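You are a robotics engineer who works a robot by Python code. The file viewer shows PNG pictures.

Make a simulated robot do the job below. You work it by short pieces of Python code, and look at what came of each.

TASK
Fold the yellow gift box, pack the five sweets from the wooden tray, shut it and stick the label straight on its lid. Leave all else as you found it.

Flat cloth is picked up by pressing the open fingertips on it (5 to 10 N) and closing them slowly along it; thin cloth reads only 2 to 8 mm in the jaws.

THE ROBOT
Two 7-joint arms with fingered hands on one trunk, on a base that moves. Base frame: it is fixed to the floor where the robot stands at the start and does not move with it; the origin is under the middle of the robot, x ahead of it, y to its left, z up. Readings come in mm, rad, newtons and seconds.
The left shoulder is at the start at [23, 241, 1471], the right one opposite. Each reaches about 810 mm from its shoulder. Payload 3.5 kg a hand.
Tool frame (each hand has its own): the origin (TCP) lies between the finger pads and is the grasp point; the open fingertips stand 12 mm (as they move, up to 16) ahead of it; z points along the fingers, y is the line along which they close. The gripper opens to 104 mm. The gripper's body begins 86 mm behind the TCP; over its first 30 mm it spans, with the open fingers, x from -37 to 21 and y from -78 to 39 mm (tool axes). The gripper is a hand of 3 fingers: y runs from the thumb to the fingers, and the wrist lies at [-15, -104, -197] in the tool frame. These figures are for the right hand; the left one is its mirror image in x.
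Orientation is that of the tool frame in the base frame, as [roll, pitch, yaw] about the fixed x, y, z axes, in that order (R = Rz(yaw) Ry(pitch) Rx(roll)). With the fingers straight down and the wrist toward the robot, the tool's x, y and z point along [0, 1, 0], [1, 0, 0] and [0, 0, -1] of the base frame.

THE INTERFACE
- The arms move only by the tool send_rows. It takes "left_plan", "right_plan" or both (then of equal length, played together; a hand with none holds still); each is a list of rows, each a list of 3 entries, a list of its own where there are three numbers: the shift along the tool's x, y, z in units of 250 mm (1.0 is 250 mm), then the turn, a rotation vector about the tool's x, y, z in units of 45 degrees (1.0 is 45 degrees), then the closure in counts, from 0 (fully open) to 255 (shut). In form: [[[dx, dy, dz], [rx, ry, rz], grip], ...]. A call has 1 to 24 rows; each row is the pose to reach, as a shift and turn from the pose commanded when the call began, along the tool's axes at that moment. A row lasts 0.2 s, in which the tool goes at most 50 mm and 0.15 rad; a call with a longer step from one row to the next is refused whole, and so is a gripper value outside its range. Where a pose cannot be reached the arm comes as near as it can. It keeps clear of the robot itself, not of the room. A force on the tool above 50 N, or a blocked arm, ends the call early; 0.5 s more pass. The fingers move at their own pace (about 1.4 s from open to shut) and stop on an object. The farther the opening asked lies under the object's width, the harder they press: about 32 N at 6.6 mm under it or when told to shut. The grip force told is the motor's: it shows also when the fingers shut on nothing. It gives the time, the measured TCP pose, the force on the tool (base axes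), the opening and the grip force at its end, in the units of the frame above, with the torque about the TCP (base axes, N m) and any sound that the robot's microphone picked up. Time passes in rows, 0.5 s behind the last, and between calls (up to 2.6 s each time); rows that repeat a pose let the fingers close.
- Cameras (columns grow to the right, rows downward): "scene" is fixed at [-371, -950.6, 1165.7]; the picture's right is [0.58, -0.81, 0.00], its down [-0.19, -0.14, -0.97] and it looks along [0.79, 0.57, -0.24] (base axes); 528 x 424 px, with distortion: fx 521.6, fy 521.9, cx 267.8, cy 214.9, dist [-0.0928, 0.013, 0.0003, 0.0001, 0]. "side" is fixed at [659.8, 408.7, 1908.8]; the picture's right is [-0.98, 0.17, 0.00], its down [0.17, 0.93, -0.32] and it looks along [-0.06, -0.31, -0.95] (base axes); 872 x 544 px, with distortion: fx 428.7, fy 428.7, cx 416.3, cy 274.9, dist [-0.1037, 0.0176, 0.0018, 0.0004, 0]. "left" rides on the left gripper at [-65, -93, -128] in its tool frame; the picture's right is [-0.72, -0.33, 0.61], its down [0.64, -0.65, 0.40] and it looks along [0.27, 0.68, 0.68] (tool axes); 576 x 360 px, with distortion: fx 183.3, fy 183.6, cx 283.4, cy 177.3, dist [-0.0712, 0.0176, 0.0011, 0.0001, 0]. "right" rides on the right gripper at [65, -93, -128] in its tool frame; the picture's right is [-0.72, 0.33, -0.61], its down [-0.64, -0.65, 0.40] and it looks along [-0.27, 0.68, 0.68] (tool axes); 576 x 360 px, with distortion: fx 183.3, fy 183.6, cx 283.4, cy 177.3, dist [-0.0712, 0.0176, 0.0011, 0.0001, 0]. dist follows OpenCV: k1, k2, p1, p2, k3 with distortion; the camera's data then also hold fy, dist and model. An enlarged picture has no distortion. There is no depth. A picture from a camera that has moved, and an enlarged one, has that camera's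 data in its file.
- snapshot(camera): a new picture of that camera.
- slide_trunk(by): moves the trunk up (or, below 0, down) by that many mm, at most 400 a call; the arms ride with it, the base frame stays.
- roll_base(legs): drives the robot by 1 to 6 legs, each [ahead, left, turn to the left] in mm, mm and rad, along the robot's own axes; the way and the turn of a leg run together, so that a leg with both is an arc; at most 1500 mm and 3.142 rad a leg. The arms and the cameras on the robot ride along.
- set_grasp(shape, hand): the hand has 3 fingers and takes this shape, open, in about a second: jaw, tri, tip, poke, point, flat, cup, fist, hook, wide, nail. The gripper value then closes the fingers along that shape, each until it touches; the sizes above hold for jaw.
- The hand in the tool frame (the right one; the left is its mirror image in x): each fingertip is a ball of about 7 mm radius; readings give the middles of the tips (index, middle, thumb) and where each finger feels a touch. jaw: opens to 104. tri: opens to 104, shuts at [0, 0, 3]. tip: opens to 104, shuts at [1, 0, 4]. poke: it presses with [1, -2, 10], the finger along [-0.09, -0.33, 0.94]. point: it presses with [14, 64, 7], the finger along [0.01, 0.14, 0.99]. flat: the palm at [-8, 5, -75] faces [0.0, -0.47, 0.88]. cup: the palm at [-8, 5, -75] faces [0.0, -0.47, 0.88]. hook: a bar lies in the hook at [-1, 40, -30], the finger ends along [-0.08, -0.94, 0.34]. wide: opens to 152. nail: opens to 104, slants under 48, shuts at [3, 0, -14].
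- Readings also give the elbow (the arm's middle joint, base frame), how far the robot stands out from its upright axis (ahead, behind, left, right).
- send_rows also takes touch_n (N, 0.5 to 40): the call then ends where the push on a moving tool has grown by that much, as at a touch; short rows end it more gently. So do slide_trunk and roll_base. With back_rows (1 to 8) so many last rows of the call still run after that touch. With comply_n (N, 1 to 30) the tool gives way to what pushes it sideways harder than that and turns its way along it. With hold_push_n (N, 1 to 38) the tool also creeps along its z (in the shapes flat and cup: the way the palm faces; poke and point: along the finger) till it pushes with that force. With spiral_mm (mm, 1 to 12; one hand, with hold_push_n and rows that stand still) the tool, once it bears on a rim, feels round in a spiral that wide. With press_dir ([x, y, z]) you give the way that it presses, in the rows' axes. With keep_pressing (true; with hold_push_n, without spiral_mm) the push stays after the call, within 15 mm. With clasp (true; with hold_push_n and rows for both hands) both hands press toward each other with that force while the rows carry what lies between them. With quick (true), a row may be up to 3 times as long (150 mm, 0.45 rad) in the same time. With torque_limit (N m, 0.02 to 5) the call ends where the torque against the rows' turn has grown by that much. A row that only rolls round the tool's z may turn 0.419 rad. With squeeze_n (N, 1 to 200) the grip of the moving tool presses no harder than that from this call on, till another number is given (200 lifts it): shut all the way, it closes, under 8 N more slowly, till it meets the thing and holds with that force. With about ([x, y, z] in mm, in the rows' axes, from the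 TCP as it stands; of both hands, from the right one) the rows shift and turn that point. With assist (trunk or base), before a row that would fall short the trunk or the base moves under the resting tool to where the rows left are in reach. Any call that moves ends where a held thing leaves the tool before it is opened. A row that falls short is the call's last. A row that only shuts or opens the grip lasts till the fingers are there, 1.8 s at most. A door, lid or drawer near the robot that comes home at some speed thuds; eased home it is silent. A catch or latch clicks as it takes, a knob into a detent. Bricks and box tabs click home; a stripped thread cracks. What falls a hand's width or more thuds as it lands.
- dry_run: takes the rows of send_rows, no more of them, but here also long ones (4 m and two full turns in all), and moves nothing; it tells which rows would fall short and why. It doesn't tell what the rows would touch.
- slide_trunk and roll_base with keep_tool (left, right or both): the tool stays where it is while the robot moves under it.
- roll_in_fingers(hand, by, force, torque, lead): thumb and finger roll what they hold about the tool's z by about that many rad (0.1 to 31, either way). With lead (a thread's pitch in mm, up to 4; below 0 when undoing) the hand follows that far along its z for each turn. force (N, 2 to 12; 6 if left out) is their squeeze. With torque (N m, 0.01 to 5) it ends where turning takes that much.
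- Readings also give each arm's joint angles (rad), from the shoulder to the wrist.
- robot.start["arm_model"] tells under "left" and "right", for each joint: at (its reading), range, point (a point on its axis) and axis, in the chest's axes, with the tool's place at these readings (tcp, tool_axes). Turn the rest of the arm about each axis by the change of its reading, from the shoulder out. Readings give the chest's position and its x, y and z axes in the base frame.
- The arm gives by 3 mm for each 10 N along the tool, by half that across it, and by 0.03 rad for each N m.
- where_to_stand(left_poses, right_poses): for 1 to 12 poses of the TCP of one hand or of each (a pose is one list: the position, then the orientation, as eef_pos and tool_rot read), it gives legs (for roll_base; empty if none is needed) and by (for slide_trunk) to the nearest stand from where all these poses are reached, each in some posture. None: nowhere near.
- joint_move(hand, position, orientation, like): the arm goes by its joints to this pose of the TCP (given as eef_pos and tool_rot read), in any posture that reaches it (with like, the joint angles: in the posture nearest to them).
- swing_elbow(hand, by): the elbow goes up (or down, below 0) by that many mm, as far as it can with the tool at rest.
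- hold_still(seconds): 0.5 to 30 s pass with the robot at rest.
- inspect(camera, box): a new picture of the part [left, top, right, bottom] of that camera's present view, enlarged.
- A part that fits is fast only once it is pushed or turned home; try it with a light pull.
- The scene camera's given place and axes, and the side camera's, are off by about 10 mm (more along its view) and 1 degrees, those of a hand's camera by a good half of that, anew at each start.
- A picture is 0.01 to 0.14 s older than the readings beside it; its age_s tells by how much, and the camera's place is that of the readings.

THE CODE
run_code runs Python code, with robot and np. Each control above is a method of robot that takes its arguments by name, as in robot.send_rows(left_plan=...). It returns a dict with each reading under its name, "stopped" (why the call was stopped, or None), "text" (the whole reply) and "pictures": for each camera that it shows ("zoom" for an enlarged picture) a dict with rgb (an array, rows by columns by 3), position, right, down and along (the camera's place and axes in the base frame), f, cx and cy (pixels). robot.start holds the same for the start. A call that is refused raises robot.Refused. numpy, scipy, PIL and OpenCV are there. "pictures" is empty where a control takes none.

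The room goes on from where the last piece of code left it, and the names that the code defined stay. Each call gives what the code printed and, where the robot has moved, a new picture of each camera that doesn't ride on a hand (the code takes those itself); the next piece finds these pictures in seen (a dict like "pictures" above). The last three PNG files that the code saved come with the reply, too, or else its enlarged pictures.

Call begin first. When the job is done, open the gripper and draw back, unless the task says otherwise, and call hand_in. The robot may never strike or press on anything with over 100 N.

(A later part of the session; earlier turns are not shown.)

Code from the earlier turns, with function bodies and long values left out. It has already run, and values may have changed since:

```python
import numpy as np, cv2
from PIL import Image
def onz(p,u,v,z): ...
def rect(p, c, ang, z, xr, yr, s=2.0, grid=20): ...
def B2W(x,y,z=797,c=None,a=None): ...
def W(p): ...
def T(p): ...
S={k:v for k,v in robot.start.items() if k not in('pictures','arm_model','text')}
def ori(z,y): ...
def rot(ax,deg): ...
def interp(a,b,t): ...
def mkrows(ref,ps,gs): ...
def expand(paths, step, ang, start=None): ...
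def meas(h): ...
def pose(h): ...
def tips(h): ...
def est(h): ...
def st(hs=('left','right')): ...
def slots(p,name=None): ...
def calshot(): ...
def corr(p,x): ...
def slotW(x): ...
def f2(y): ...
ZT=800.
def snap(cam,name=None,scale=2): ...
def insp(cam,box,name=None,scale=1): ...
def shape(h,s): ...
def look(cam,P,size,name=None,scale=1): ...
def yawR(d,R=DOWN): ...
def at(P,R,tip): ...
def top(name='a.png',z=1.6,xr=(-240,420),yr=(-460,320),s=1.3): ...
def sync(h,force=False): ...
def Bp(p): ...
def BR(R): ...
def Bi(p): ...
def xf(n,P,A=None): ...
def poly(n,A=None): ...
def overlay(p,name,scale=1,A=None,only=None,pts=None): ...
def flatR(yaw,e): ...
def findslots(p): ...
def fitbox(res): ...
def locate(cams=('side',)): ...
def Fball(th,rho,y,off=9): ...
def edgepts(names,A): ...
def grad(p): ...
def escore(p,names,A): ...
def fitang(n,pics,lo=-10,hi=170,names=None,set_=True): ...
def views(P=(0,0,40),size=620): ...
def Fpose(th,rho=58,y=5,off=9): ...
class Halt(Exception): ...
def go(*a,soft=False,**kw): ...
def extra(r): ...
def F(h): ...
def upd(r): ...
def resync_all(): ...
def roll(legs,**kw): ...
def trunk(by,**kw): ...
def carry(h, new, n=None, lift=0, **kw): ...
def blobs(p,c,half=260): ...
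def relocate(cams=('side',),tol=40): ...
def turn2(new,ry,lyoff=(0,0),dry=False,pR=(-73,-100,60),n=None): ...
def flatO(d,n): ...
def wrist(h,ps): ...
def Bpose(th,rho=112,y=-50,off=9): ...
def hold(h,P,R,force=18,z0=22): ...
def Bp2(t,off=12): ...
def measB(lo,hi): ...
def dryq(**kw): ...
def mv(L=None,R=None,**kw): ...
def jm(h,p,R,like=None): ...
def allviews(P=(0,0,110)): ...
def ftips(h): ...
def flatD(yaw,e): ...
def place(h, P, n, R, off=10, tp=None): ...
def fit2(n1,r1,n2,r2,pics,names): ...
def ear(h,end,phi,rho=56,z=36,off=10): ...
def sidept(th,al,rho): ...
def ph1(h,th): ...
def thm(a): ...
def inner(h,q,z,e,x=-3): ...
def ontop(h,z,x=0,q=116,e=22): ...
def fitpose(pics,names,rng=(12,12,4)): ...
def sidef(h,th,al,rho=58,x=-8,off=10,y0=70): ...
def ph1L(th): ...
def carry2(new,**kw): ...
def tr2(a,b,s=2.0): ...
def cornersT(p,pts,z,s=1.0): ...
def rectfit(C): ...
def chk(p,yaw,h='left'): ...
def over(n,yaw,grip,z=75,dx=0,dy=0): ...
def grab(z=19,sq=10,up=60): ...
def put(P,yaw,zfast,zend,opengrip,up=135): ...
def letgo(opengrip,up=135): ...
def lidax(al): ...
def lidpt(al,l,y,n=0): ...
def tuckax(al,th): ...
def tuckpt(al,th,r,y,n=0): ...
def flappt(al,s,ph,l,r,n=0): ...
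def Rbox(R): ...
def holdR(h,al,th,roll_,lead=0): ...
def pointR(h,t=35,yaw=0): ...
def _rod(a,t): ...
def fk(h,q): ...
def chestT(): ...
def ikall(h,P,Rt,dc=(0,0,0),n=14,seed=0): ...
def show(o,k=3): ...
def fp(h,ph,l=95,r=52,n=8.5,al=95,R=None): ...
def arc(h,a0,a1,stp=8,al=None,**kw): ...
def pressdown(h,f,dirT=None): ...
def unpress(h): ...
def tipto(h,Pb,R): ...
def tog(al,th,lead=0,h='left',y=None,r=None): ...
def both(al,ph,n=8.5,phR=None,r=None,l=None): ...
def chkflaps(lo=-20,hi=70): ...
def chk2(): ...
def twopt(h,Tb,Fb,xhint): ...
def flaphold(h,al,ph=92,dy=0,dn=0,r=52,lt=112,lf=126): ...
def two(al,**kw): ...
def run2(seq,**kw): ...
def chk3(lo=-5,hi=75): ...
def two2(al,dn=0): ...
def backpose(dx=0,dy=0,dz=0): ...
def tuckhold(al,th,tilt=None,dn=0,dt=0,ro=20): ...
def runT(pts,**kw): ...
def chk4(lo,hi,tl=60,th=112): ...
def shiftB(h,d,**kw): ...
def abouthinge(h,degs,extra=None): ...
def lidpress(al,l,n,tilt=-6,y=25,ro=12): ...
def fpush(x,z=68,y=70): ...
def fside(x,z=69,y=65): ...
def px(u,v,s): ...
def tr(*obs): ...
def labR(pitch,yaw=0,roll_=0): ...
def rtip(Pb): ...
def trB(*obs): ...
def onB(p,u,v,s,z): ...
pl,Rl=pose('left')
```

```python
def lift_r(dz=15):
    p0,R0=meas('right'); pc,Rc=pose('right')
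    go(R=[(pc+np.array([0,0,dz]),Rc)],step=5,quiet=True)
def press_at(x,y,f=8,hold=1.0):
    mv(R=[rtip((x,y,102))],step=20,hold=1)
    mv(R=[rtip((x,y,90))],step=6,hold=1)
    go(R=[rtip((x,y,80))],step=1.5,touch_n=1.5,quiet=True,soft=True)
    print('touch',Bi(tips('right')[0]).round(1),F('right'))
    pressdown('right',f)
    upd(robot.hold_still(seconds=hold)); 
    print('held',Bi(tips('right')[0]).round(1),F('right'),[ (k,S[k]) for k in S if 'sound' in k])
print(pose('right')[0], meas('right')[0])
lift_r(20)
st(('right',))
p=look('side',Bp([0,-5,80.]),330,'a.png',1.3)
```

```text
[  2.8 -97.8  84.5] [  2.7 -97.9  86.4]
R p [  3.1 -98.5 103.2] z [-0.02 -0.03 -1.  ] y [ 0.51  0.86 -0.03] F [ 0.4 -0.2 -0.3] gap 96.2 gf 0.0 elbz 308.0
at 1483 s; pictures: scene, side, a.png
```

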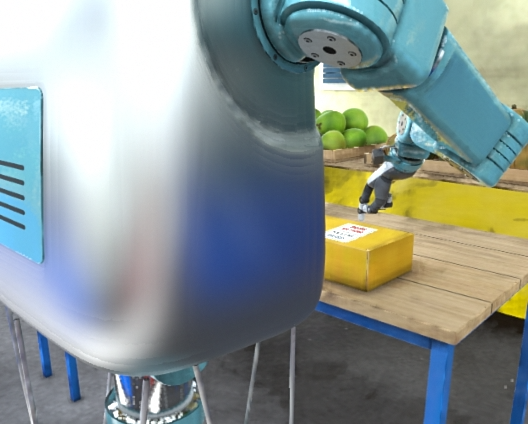

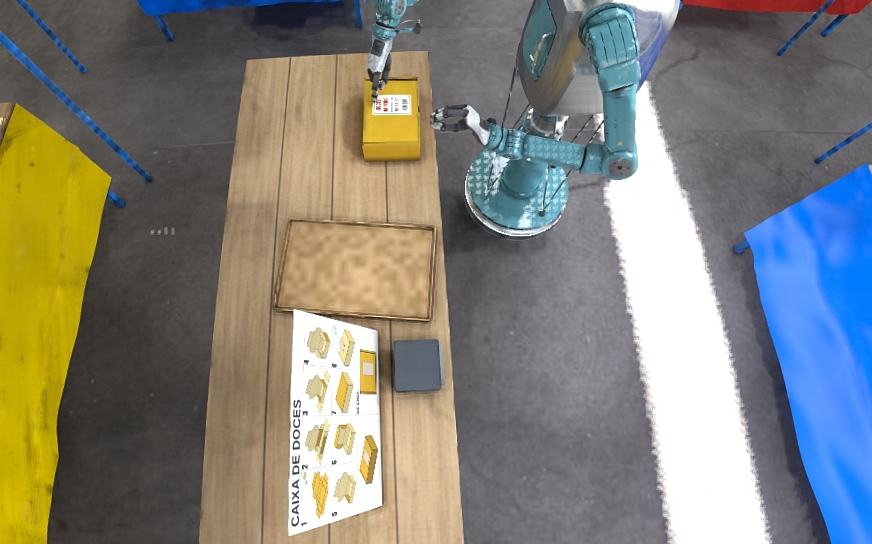

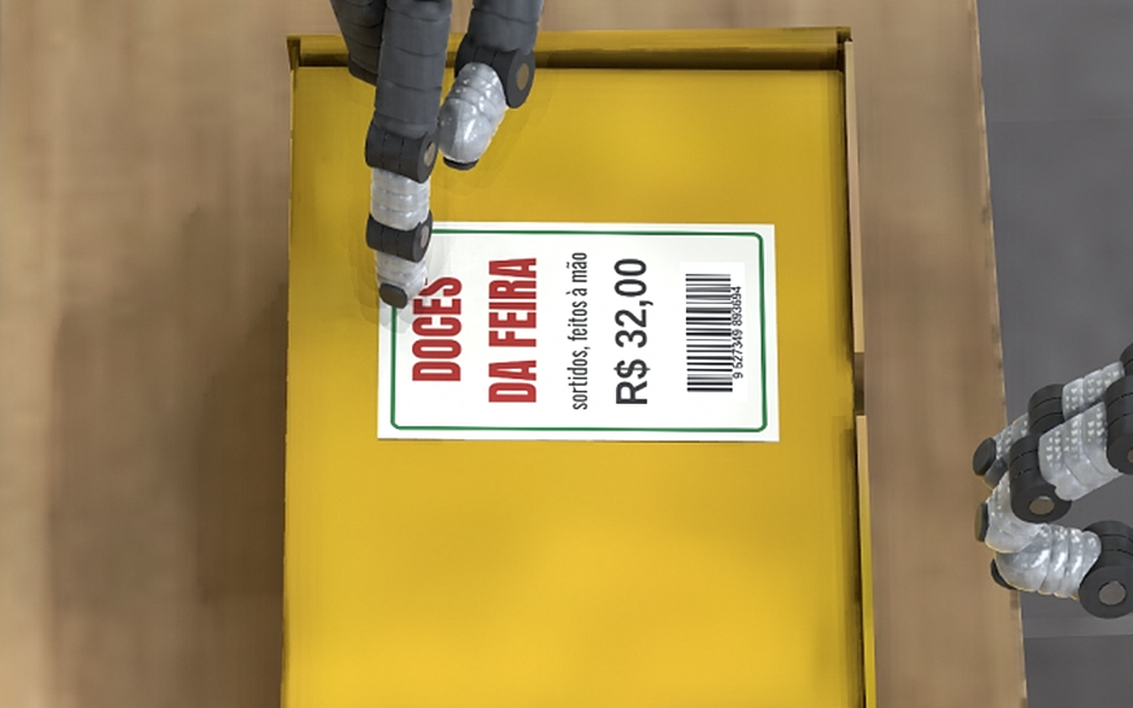

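```python
press_at(0,-18,10,1.5)
lift_r(20)
p=look('side',Bp([0,-5,80.]),330,'a.png',1.3)
```

```text
R p [-47.1 -95.9  87.6] z [-0.02 -0.03 -1.  ] y [ 0.51  0.86 -0.04] F [-0.1 -0.1  0.7] gap 96.2 gf 0.1 elbz 284.0 {'touch': [[13.9, 62.8, 6.1], None, None]}
STOPPED stopped in row 4 (right hand): the force on the tool changed by as much as was asked; the commanded pose now lies on the row's line, as far along as the tool got
touch [ -1.3 -19.3  84.9] [-0.1 -0.1  0.7]
  >> right_still pressing with: 10
press [-1.8 -3.1  8.5] [-19.9 -80.5  84.5] None
held [ -0.3 -19.   83.2] [-1.6 -3.   9.6] []
at 1491 s; pictures: scene, side, a.png
```

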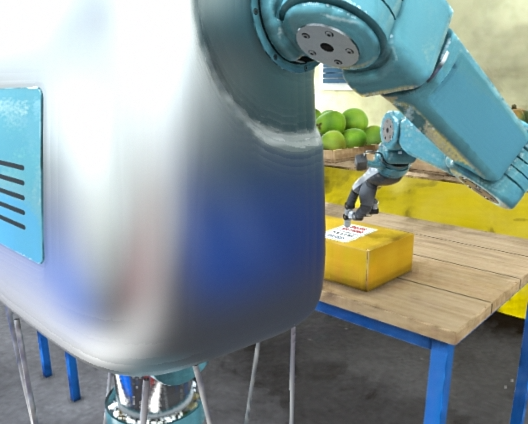

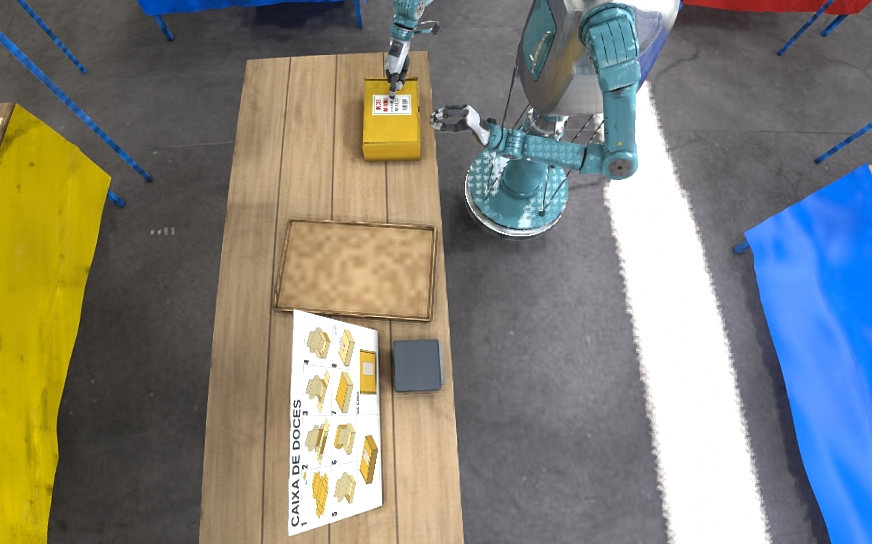

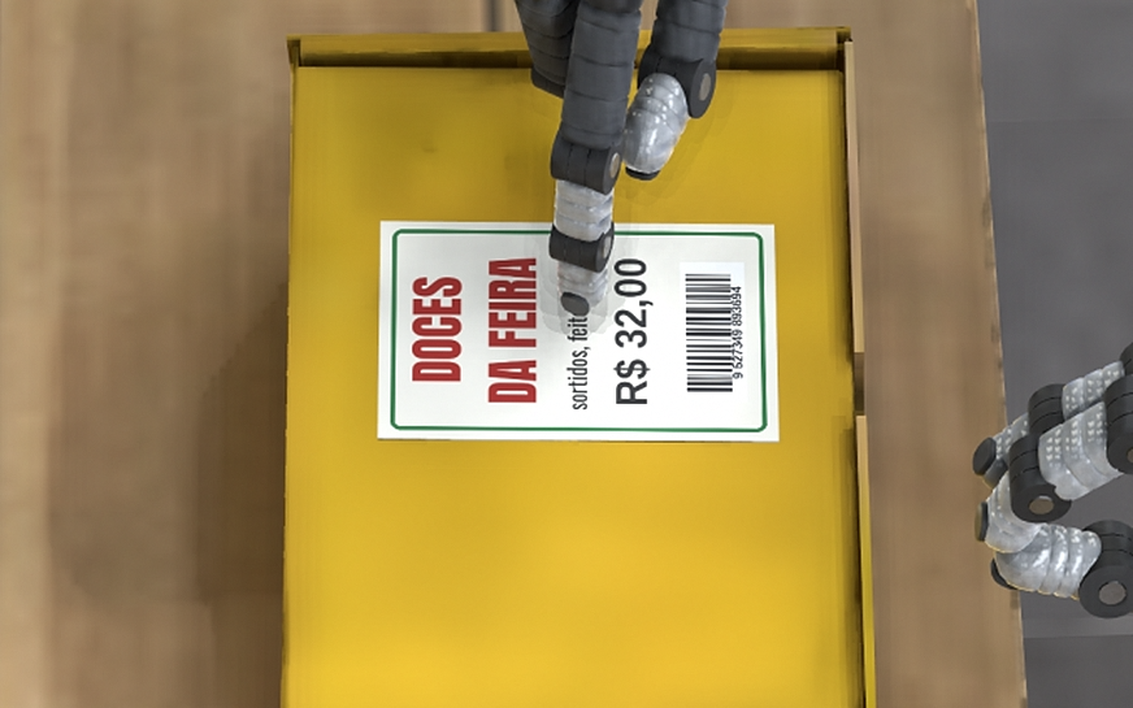

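```python
for (x,y) in [(43,7),(0,7),(-43,7),(-43,-18),(-43,-43),(0,-43),(43,-43)]:
    print('---',x,y)
    press_at(x,y,7,0.7)
    lift_r(18)
mv(R=[rtip((20,-110,150))],step=20)
p=look('side',Bp([0,0,70.]),480,'a.png',1.3)
```

```text
--- 43 7
R p [ -4.7 -73.   87.8] z [-0.01 -0.03 -1.  ] y [ 0.51  0.86 -0.03] F [-0.   0.4  0.8] gap 0.0 gf 0.0 elbz 298.0 {'touch': [[14.1, 63.1, 6.1], None, None]}
STOPPED stopped in row 3 (right hand): the force on the tool changed by as much as was asked; the commanded pose now lies on the row's line, as far along as the tool got
touch [40.3  5.1 86.6] [-0.   0.4  0.8]
  >> right_still pressing with: 7
press [-1.1 -1.2  6. ] [ 22.2 -56.4  87.1] None
held [42.2  4.9 85.4] [-1.7 -1.9  7.1] []
--- 0 7
R p [-46.9 -72.5  85.5] z [-0.02 -0.03 -1.  ] y [ 0.51  0.86 -0.03] F [ 0.2 -0.1  0.6] gap 96.1 gf 0.0 elbz 282.0 {'touch': [[14.0, 63.1, 5.7], None, None]}
STOPPED stopped in row 4 (right hand): the force on the tool changed by as much as was asked; the commanded pose now lies on the row's line, as far along as the tool got
touch [-2.1  4.  83.1] [ 0.2 -0.1  0.6]
  >> right_still pressing with: 7
press [-0.9 -2.1  5.9] [-20.4 -56.3  85. ] None
held [-1.3  5.6 84.6] [-0.7 -2.2  6.9] []
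--- -43 7
R p [-89.9 -70.7  85.3] z [-0.02 -0.02 -1.  ] y [ 0.51  0.86 -0.03] F [-1.2 -0.1  0.2] gap 96.1 gf 0.1 elbz 266.0 {'touch': [[13.8, 63.2, 5.9], None, None]}
STOPPED stopped in row 5 (right hand): the force on the tool changed by as much as was asked; the commanded pose now lies on the row's line, as far along as the tool got
touch [-44.3   5.9  83.1] [-1.2 -0.1  0.2]
  >> right_still pressing with: 7
press [-1.5 -1.7  6.1] [-61.8 -56.1  84.1] None
held [-43.    6.6  83.4] [-1.5 -1.9  6.7] []
--- -43 -18
R p [-89.6 -95.9  85.2] z [-0.02 -0.03 -1.  ] y [ 0.51  0.86 -0.03] F [ 0.8 -0.8  1.1] gap 96.1 gf 0.0 elbz 268.0 {'touch': [[12.9, 63.4, 6.3], None, None]}
STOPPED stopped in row 5 (right hand): the force on the tool changed by as much as was asked; the commanded pose now lies on the row's line, as far along as the tool got
touch [-43.7 -19.4  83.3] [ 0.8 -0.8  1.1]
  >> right_still pressing with: 7
press [-1.  -1.8  6.3] [-64.  -80.6  83.4] None
held [-45.4 -18.7  83.2] [-1.2 -2.1  7.1] []
--- -43 -43
R p [ -89.3 -122.    85.6] z [-0.02 -0.03 -1.  ] y [ 0.51  0.86 -0.04] F [ 0.1 -0.2  1.3] gap 95.8 gf 0.0 elbz 267.0 {'touch': [[13.2, 63.0, 5.5], None, None]}
STOPPED stopped in row 6 (right hand): the force on the tool changed by as much as was asked; the commanded pose now lies on the row's line, as far along as the tool got
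touch [-44.  -45.7  83.2] [ 0.1 -0.2  1.3]
  >> right_still pressing with: 7
press [-0.2 -1.1  5.6] [ -62.6 -105.5   85. ] None
held [-43.9 -44.4  83.9] [-0.5 -1.2  7. ] []
   resync right [-1.4 -2.  -4.9] 0.004
--- 0 -43
R p [ -46.5 -120.3   86. ] z [-0.02 -0.03 -1.  ] y [ 0.51  0.86 -0.03] F [-0.6  0.4  1.4] gap 0.0 gf 0.1 elbz 274.0 {'touch': [[14.3, 63.1, 5.8], None, None]}
STOPPED stopped in row 6 (right hand): the force on the tool changed by as much as was asked; the commanded pose now lies on the row's line, as far along as the tool got
touch [ -0.9 -43.1  84.2] [-0.6  0.4  1.4]
  >> right_still pressing with: 7
press [-1.  -1.2  5.8] [ -19.5 -105.6   86. ] None
held [ -0.7 -44.3  84.6] [-0.9 -0.3  7. ] []
--- 43 -43
R p [  -4.8 -120.9   88.3] z [-0.01 -0.02 -1.  ] y [ 0.51  0.86 -0.02] F [ 0.4 -0.5  1.2] gap 0.1 gf 0.2 elbz 286.0 {'touch': [[13.0, 63.4, 5.9], None, None]}
STOPPED stopped in row 3 (right hand): the force on the tool changed by as much as was asked; the commanded pose now lies on the row's line, as far along as the tool got
touch [ 41.4 -45.1  87.6] [ 0.4 -0.5  1.2]
  >> right_still pressing with: 7
press [-0.9 -1.2  6.3] [  22.3 -105.5   86.5] None
held [ 41.8 -43.8  84.6] [-1.  -1.4  7.1] []
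at 1547 s; pictures: scene, side, a.png
```

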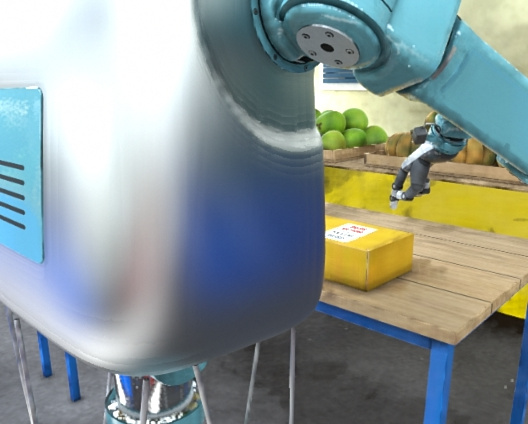

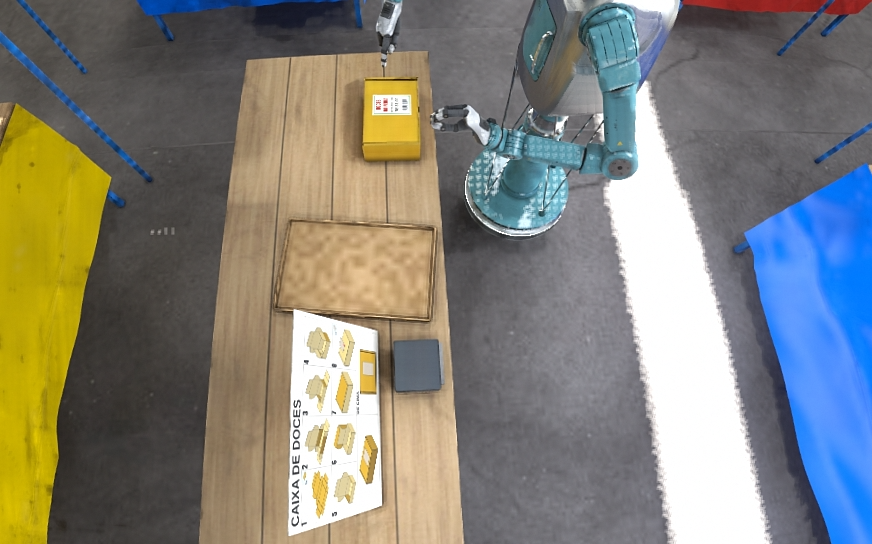

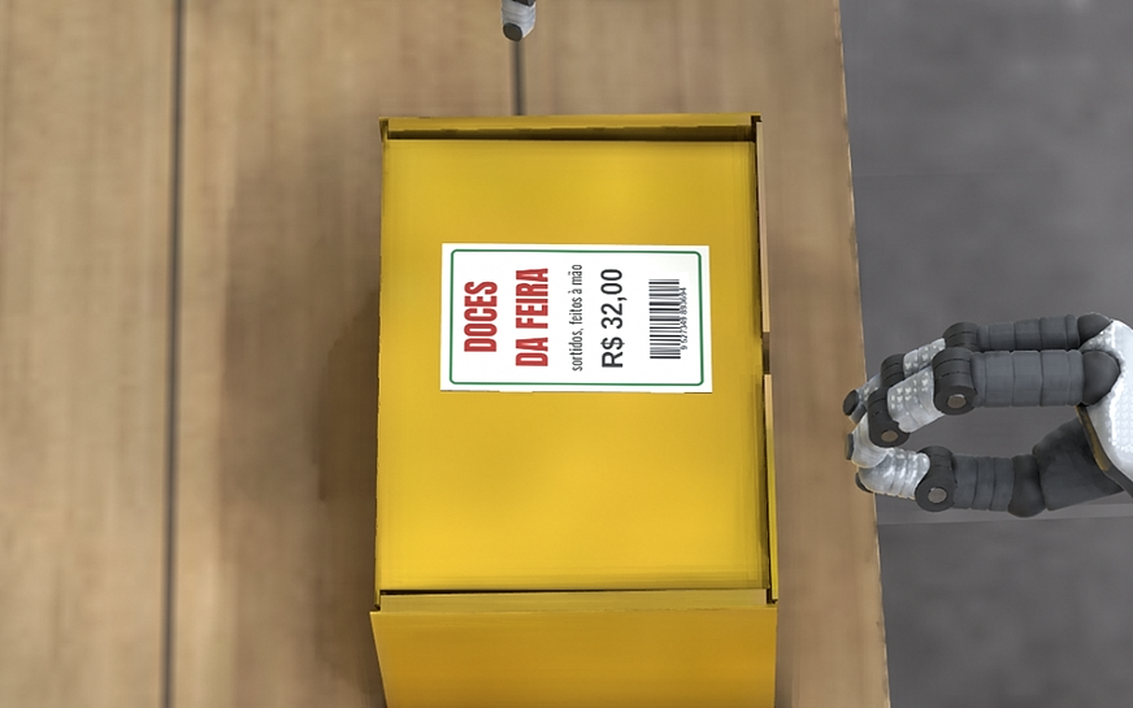

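```python
import cv2
def labcorners(name=None):
    p=look('side',Bp([0,0,70.]),400,name,1.3)
    im=p['rgb'].astype(int)
    m=((im[...,2]>170)&(im[...,0]>170)&(im[...,1]>170)).astype(np.uint8)
    m=cv2.morphologyEx(m,cv2.MORPH_CLOSE,np.ones((7,7),np.uint8))
    cs,_=cv2.findContours(m,cv2.RETR_EXTERNAL,cv2.CHAIN_APPROX_NONE)
    c=max(cs,key=cv2.contourArea)[:,0,:]
    P=np.array([Bi(T(onz(p,u,v,ZT+79.)))[:2] for u,v in c[::2]],np.float32)
    (cx,cy),(w,h),a=cv2.minAreaRect(P)
    print('label centre',round(cx,1),round(cy,1),'size',round(w,1),round(h,1),'angle',round((a+45)%90-45,2))
    return p
p=labcorners()
x,y=10,-25
mv(R=[rtip((x,y,110))],step=20,hold=1)
mv(R=[rtip((x,y,90))],step=6,hold=1)
go(R=[rtip((x,y,80))],step=1.5,touch_n=1.2,quiet=True,soft=True)
pressdown('right',2.5)
for i in range(4):
    shiftB('right',(0,2,0),step=1,hold=2); print(Bi(tips('right')[0]).round(1))
lift_r(20)
mv(R=[rtip((20,-110,150))],step=20)
p=labcorners('a.png')
```

```text
label centre -0.7 -18.3 size 76.5 114.4 angle -1.17
R p [ -35.5 -102.5   89. ] z [-0.02 -0.03 -1.  ] y [ 0.51  0.86 -0.03] F [0.3 0.7 1.1] gap 0.0 gf 0.0 elbz 277.0 {'touch': [[14.2, 63.6, 6.1], None, None]}
STOPPED stopped in row 4 (right hand): the force on the tool changed by as much as was asked; the commanded pose now lies on the row's line, as far along as the tool got
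  >> right_still pressing with: 2.5
press [ 0.1 -0.2  2.2] [ -9.5 -86.9  88.8] None
R [ 0.6 -0.7  2.9] L [-0.  -0.2 -0.3] None [ -9.9 -51.2 112. ]
[  8.4 -26.9  85.8]
R [-0.2 -1.3  3. ] L [-0.   0.2 -0.1] None [-10.  -49.5 112.7]
[  8.4 -25.1  86.5]
R [-0.4 -1.3  3.1] L [-0.2 -0.  -0. ] None [ -9.2 -47.1 112. ]
[  9.2 -22.8  85.8]
R [-0.  -1.2  2.4] L [-0.3  0.3 -0.4] None [-10.7 -45.7 112.2]
[  9.7 -21.1  85.8]
label centre -0.7 -18.3 size 76.5 114.4 angle -1.17
at 1561 s; pictures: scene, side, a.png
```

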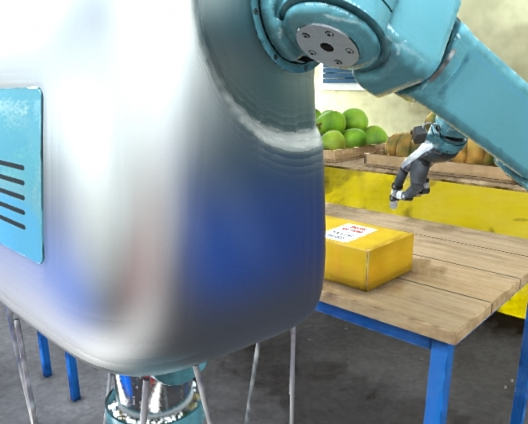

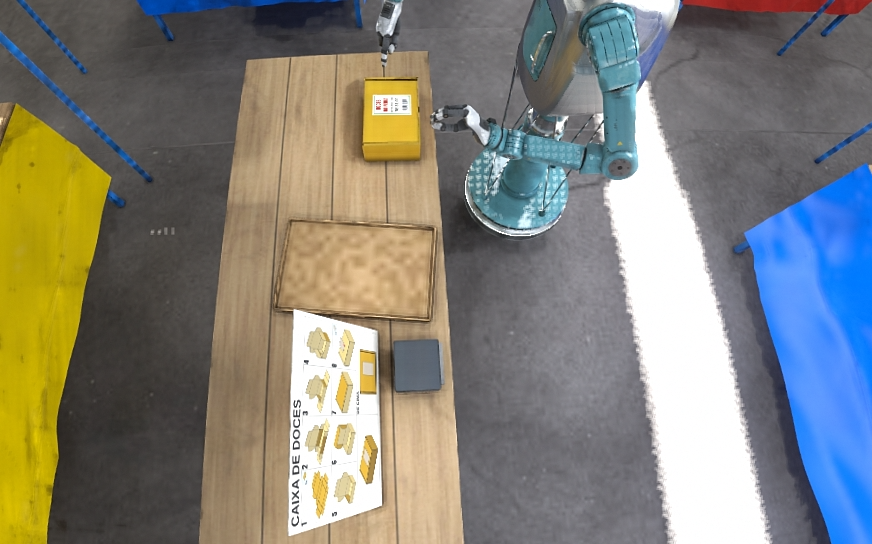

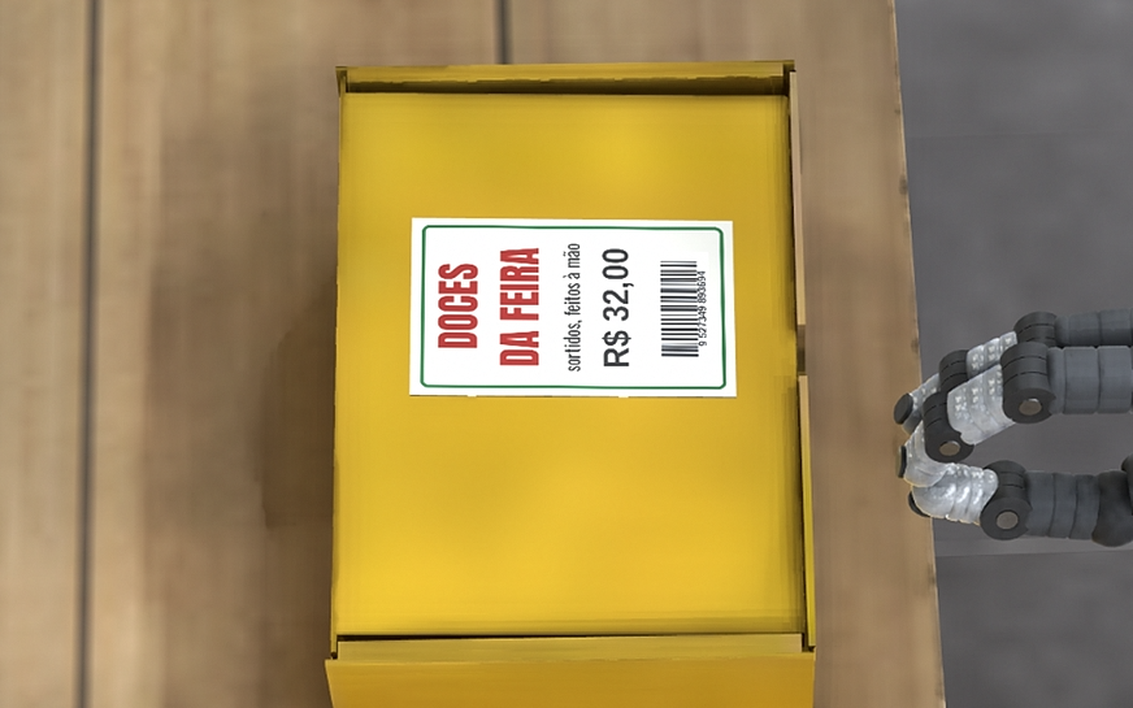

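```python
pts={'lid far right':(344,93,80),'lid front right':(786,97,78),'lid far left':(337,634,80),'lid front left':(803,635,78),
     'lab far right':(412,217.5,80),'lab front right':(733,220.5,79),'lab far left':(409.5,395,80),'lab front left':(736.5,396.5,79),
     'rw far':(336,66,81),'rw front':(794,61,81),'lw far':(326,660,81),'lw front':(815,653,81)}
Q={k:onB(p,u,v,1.3,z) for k,(u,v,z) in pts.items()}
for k in Q: print(k,Q[k])
def angx(a,b): d=Q[a]-Q[b]; return round(float(np.degrees(np.arctan2(d[1],d[0]))),2)
print('lid right edge',angx('lid far right','lid front right'),'lid left edge',angx('lid far left','lid front left'),'hinge',angx('lid far left','lid far right')-90)
print('label right',angx('lab far right','lab front right'),'left',angx('lab far left','lab front left'),'far',angx('lab far left','lab far right')-90)
look('left',Bp([0,0,60.]),420,'a.png',1.8)
look('right',Bp([0,0,60.]),420,'b.png',1.8)
look('scene',Bp([0,-20,50.]),420,'c.png',2);
```

```text
lid far right [  80.2 -113.    80. ]
lid front right [ -78.6 -110.    78. ]
lid far left [ 80.7 116.3  80. ]
lid front left [-77.3 118.8  78. ]
lab far right [ 55.7 -57.3  80. ]
lab front right [-58.1 -54.6  79. ]
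lab far left [56.4 18.8 80. ]
lab front left [-57.3  21.1  79. ]
rw far [  83.1 -124.3   81. ]
rw front [ -81.9 -123.3   81. ]
lw far [ 84.2 127.3  81. ]
lw front [-81.  128.3  81. ]
lid right edge -1.08 lid left edge -0.91 hinge -0.12000000000000455
label right -1.36 left -1.16 far -0.5300000000000011
at 1561 s; pictures: a.png, b.png, c.png
```

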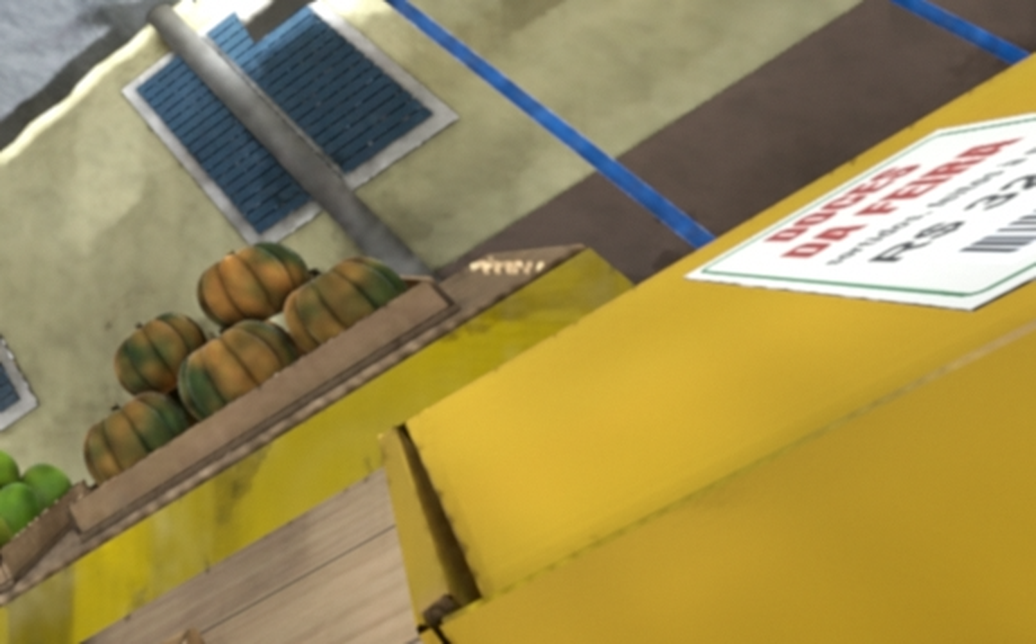

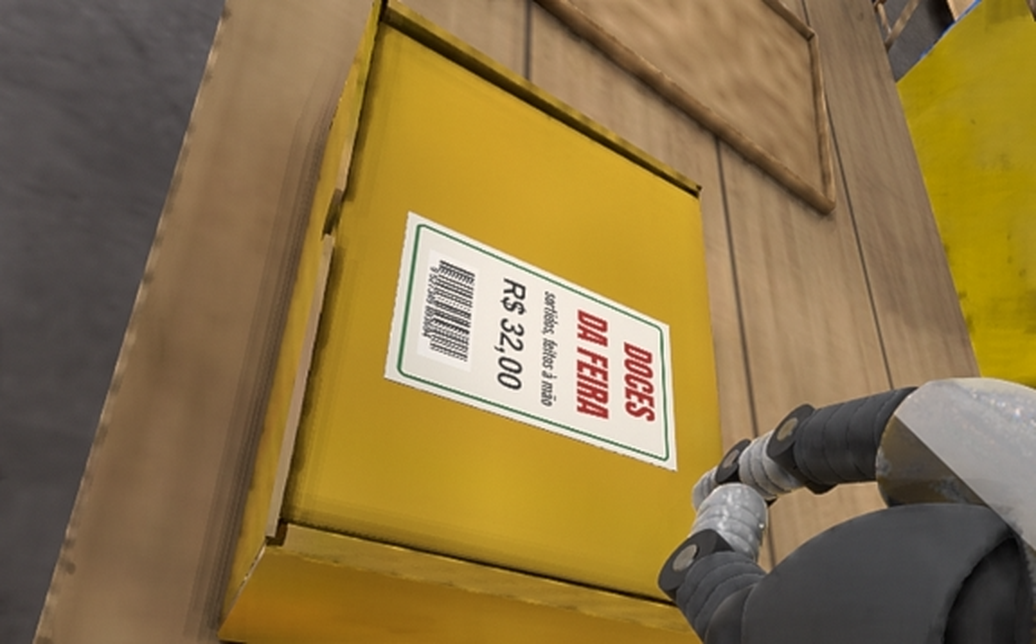

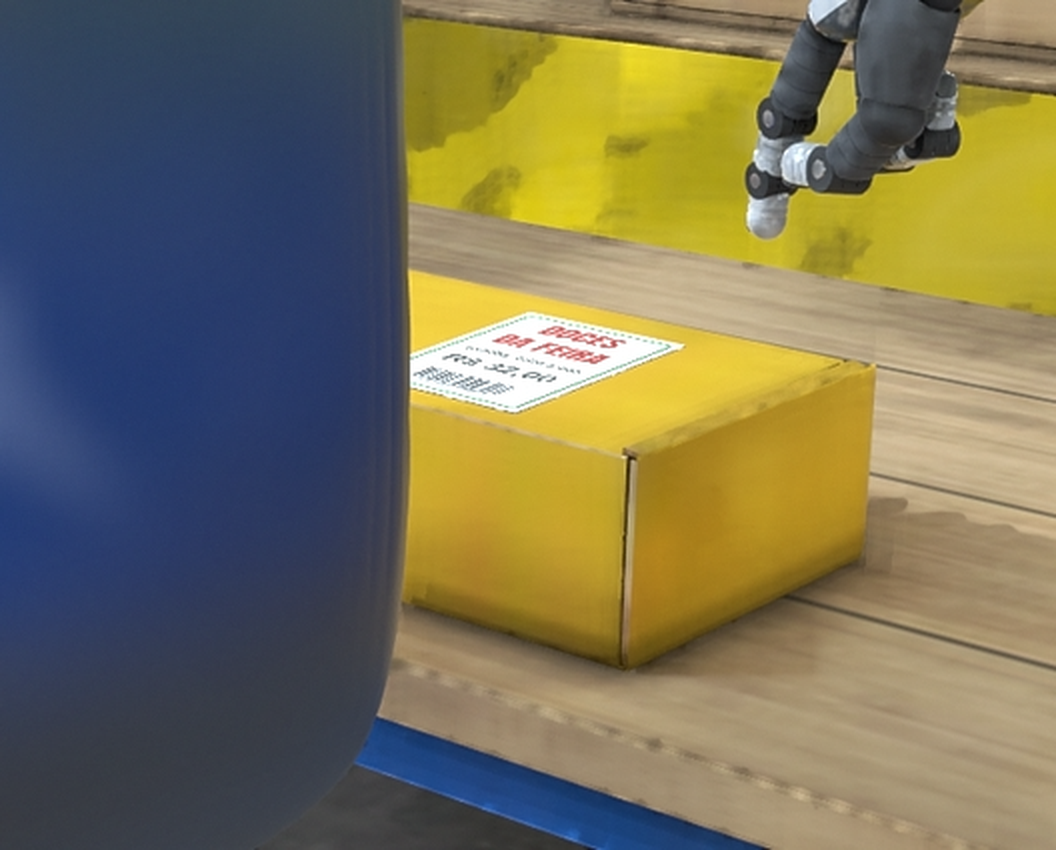

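```python
def stroke(pts,f=5,step=6):
    p0,R0=pose('right'); d=R0.T@np.array([0,0,-1.])
    z=p0[2]
    wp=[]
    for (x,y) in pts:
        pp,RR=rtip((x,y,85)); pp=pp.copy(); pp[2]=z; wp.append((pp,R0))
    go(R=wp,step=step,hold=0,hold_push_n=f,press_dir=[float(v) for v in d],quiet=True,soft=True)
    print(Bi(tips('right')[0]).round(1),F('right'),S['stopped'])
x,y=48,10
mv(R=[rtip((x,y,112))],step=20,hold=1)
mv(R=[rtip((x,y,91))],step=6,hold=1)
go(R=[rtip((x,y,80))],step=1.5,touch_n=1.2,quiet=True,soft=True)
pressdown('right',5)
stroke([(-48,12)])
p=labcorners('a.png')
```

```text
R p [  1.  -69.8  89.5] z [-0.02 -0.03 -1.  ] y [ 0.51  0.86 -0.04] F [-0.6 -0.1  0.8] gap 95.8 gf 0.0 elbz 295.0 {'touch': [[12.6, 62.5, 6.5], None, None]}
STOPPED stopped in row 4 (right hand): the force on the tool changed by as much as was asked; the commanded pose now lies on the row's line, as far along as the tool got
  >> right_still pressing with: 5
press [-0.5 -0.9  3.9] [ 25.6 -52.9  87.3] None
[-46.7   7.2  84.2] [ 0.4 -0.2  6.3] None
label centre 7.9 -18.5 size 76.5 97.3 angle -1.27
at 1572 s; pictures: scene, side, a.png
```

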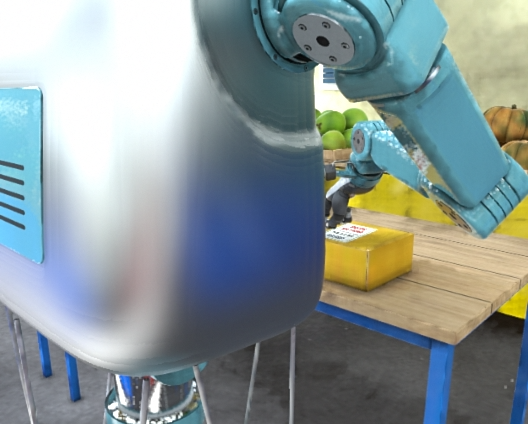

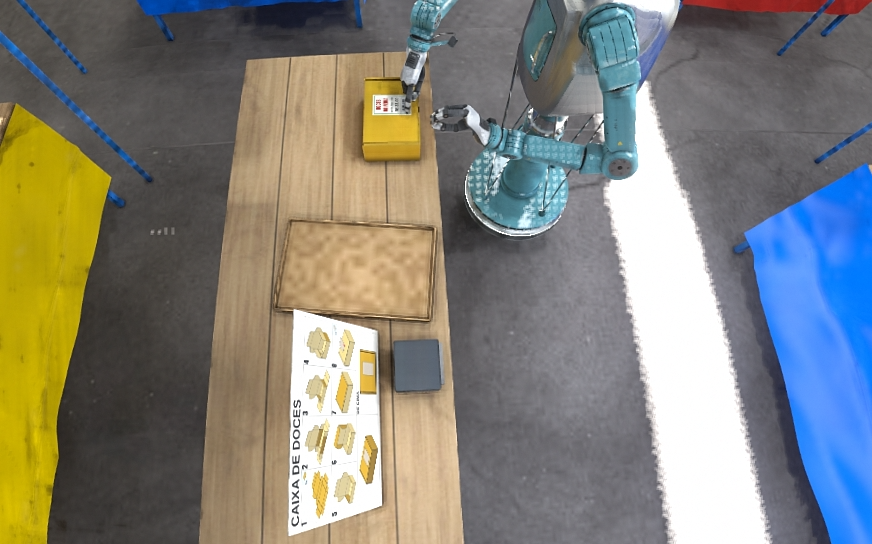

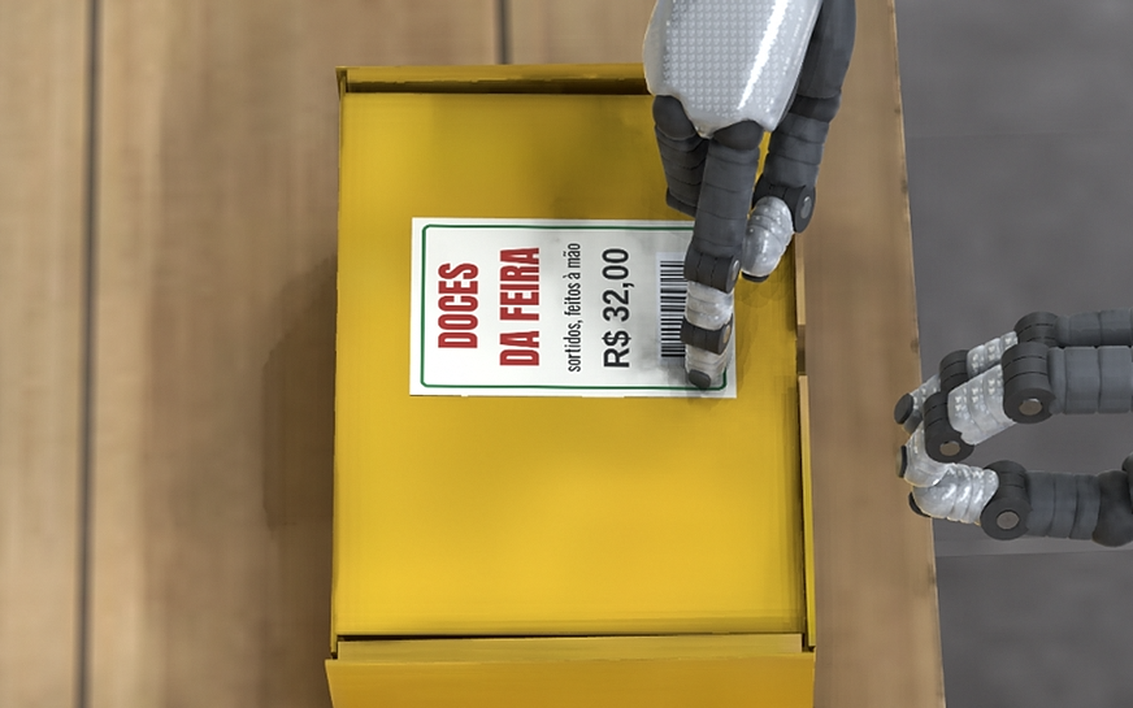

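```python
stroke([(-48,-2),(48,-4)])
stroke([(48,-18),(-49,-16)])
stroke([(-49,-31),(48,-33)])
stroke([(48,-47),(-49,-45)])
lift_r(22)
mv(R=[rtip((0,-110,160))],step=20)
p=labcorners('a.png')
```

```text
[44.7 -6.9 84.8] [-2.9  0.3  6.6] None
[-48.8 -20.5  84.3] [1.4 0.1 4. ] None
[ 46.1 -32.6  87.3] [-2.3  1.8  5.5] None
[-49.  -48.6  82.9] [ 2.1 -0.9  5.2] None
label centre -0.7 -18.3 size 76.5 114.4 angle -1.17
at 1593 s; pictures: scene, side, a.png
```

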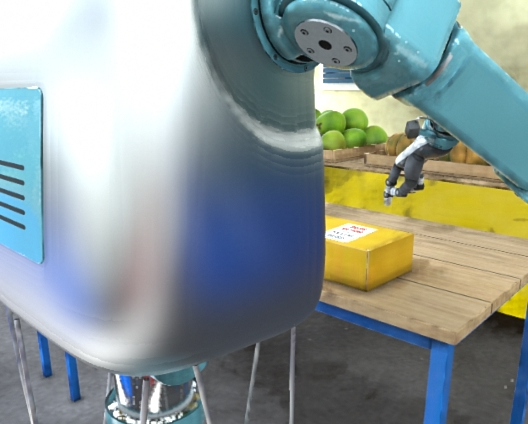

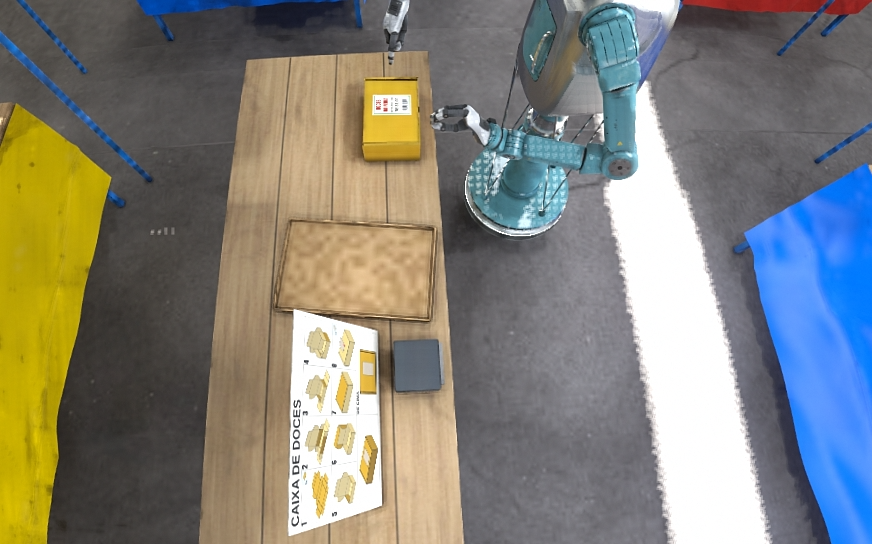

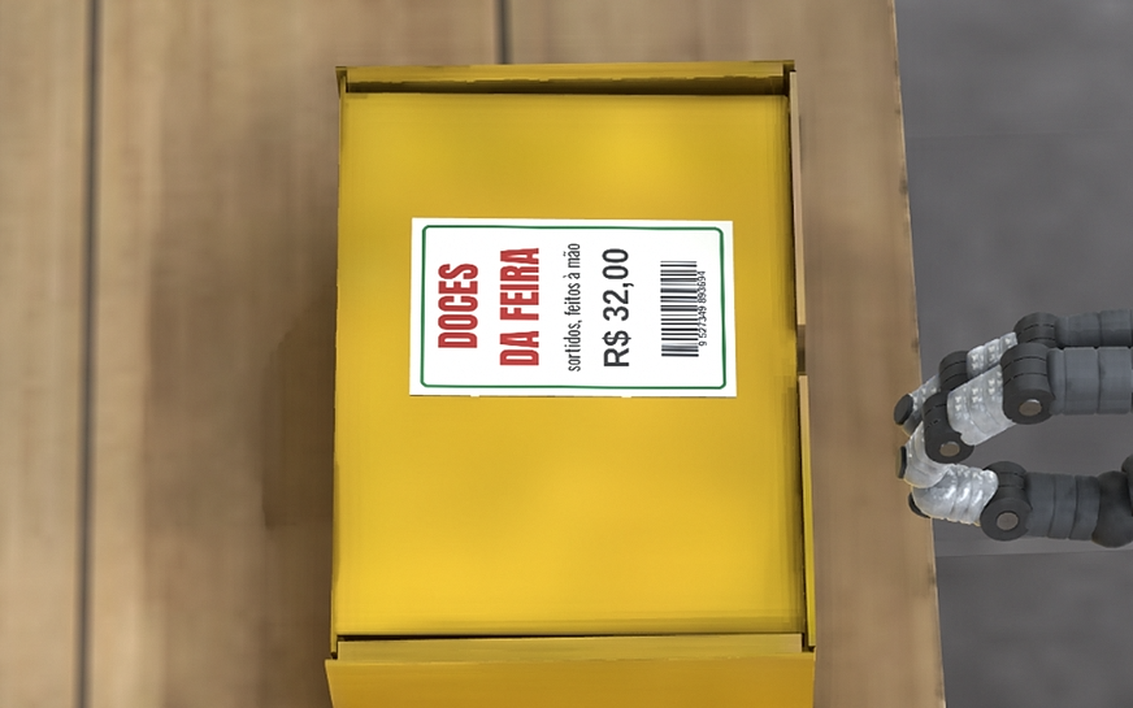

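```python
pr,Rr=pose('right')
mv(R=[(pr+np.array([-30,-40,60.]),Rr)],step=25)
shape('right','jaw')
pl,Rl=pose('left')
mv(L=[(pl+np.array([-10,20,30.]),Rl)],step=20)
shape('left','jaw')
st()
roll([[-200,0,0]])
upd(robot.hold_still(seconds=10))
st()
p=labcorners('a.png')
look('scene',Bp([0,0,50.]),450,'b.png',2)
s0=robot.start['pictures']['side']['rgb']; s1=robot.snapshot(camera='side')['pictures']['side']['rgb']
Image.fromarray(np.vstack([s0,s1])).save('c.png')
```

```text
L p [-148.5  156.   239.3] z [ 0.98 -0.04 -0.17] y [ 0.17 -0.05  0.98] F [ 0.2 -0.1 -0.5] gap 74.7 gf 0.0 elbz 199.0 
R p [ -80.2 -229.4  220. ] z [-0.02 -0.03 -1.  ] y [ 0.51  0.86 -0.04] F [-0.2 -0.  -0.2] gap 101.6 gf 0.1 elbz 310.0 
chest [-728.5 -115.4  447. ] [-173.5, -455.8, -0.128] None
L p [-346.   156.7  239.2] z [ 0.98 -0.04 -0.18] y [ 0.17 -0.05  0.98] F [ 0. -0. -0.] gap 98.9 gf 0.1 elbz 196.0 
R p [-278.1 -228.1  219.5] z [-0.02 -0.03 -1.  ] y [ 0.52  0.86 -0.03] F [-0.   0.  -0.1] gap 101.6 gf 0.1 elbz 307.0 
label centre -0.7 -18.3 size 76.5 114.4 angle -1.17
at 1609 s; pictures: scene, side, a.png, b.png, c.png
```

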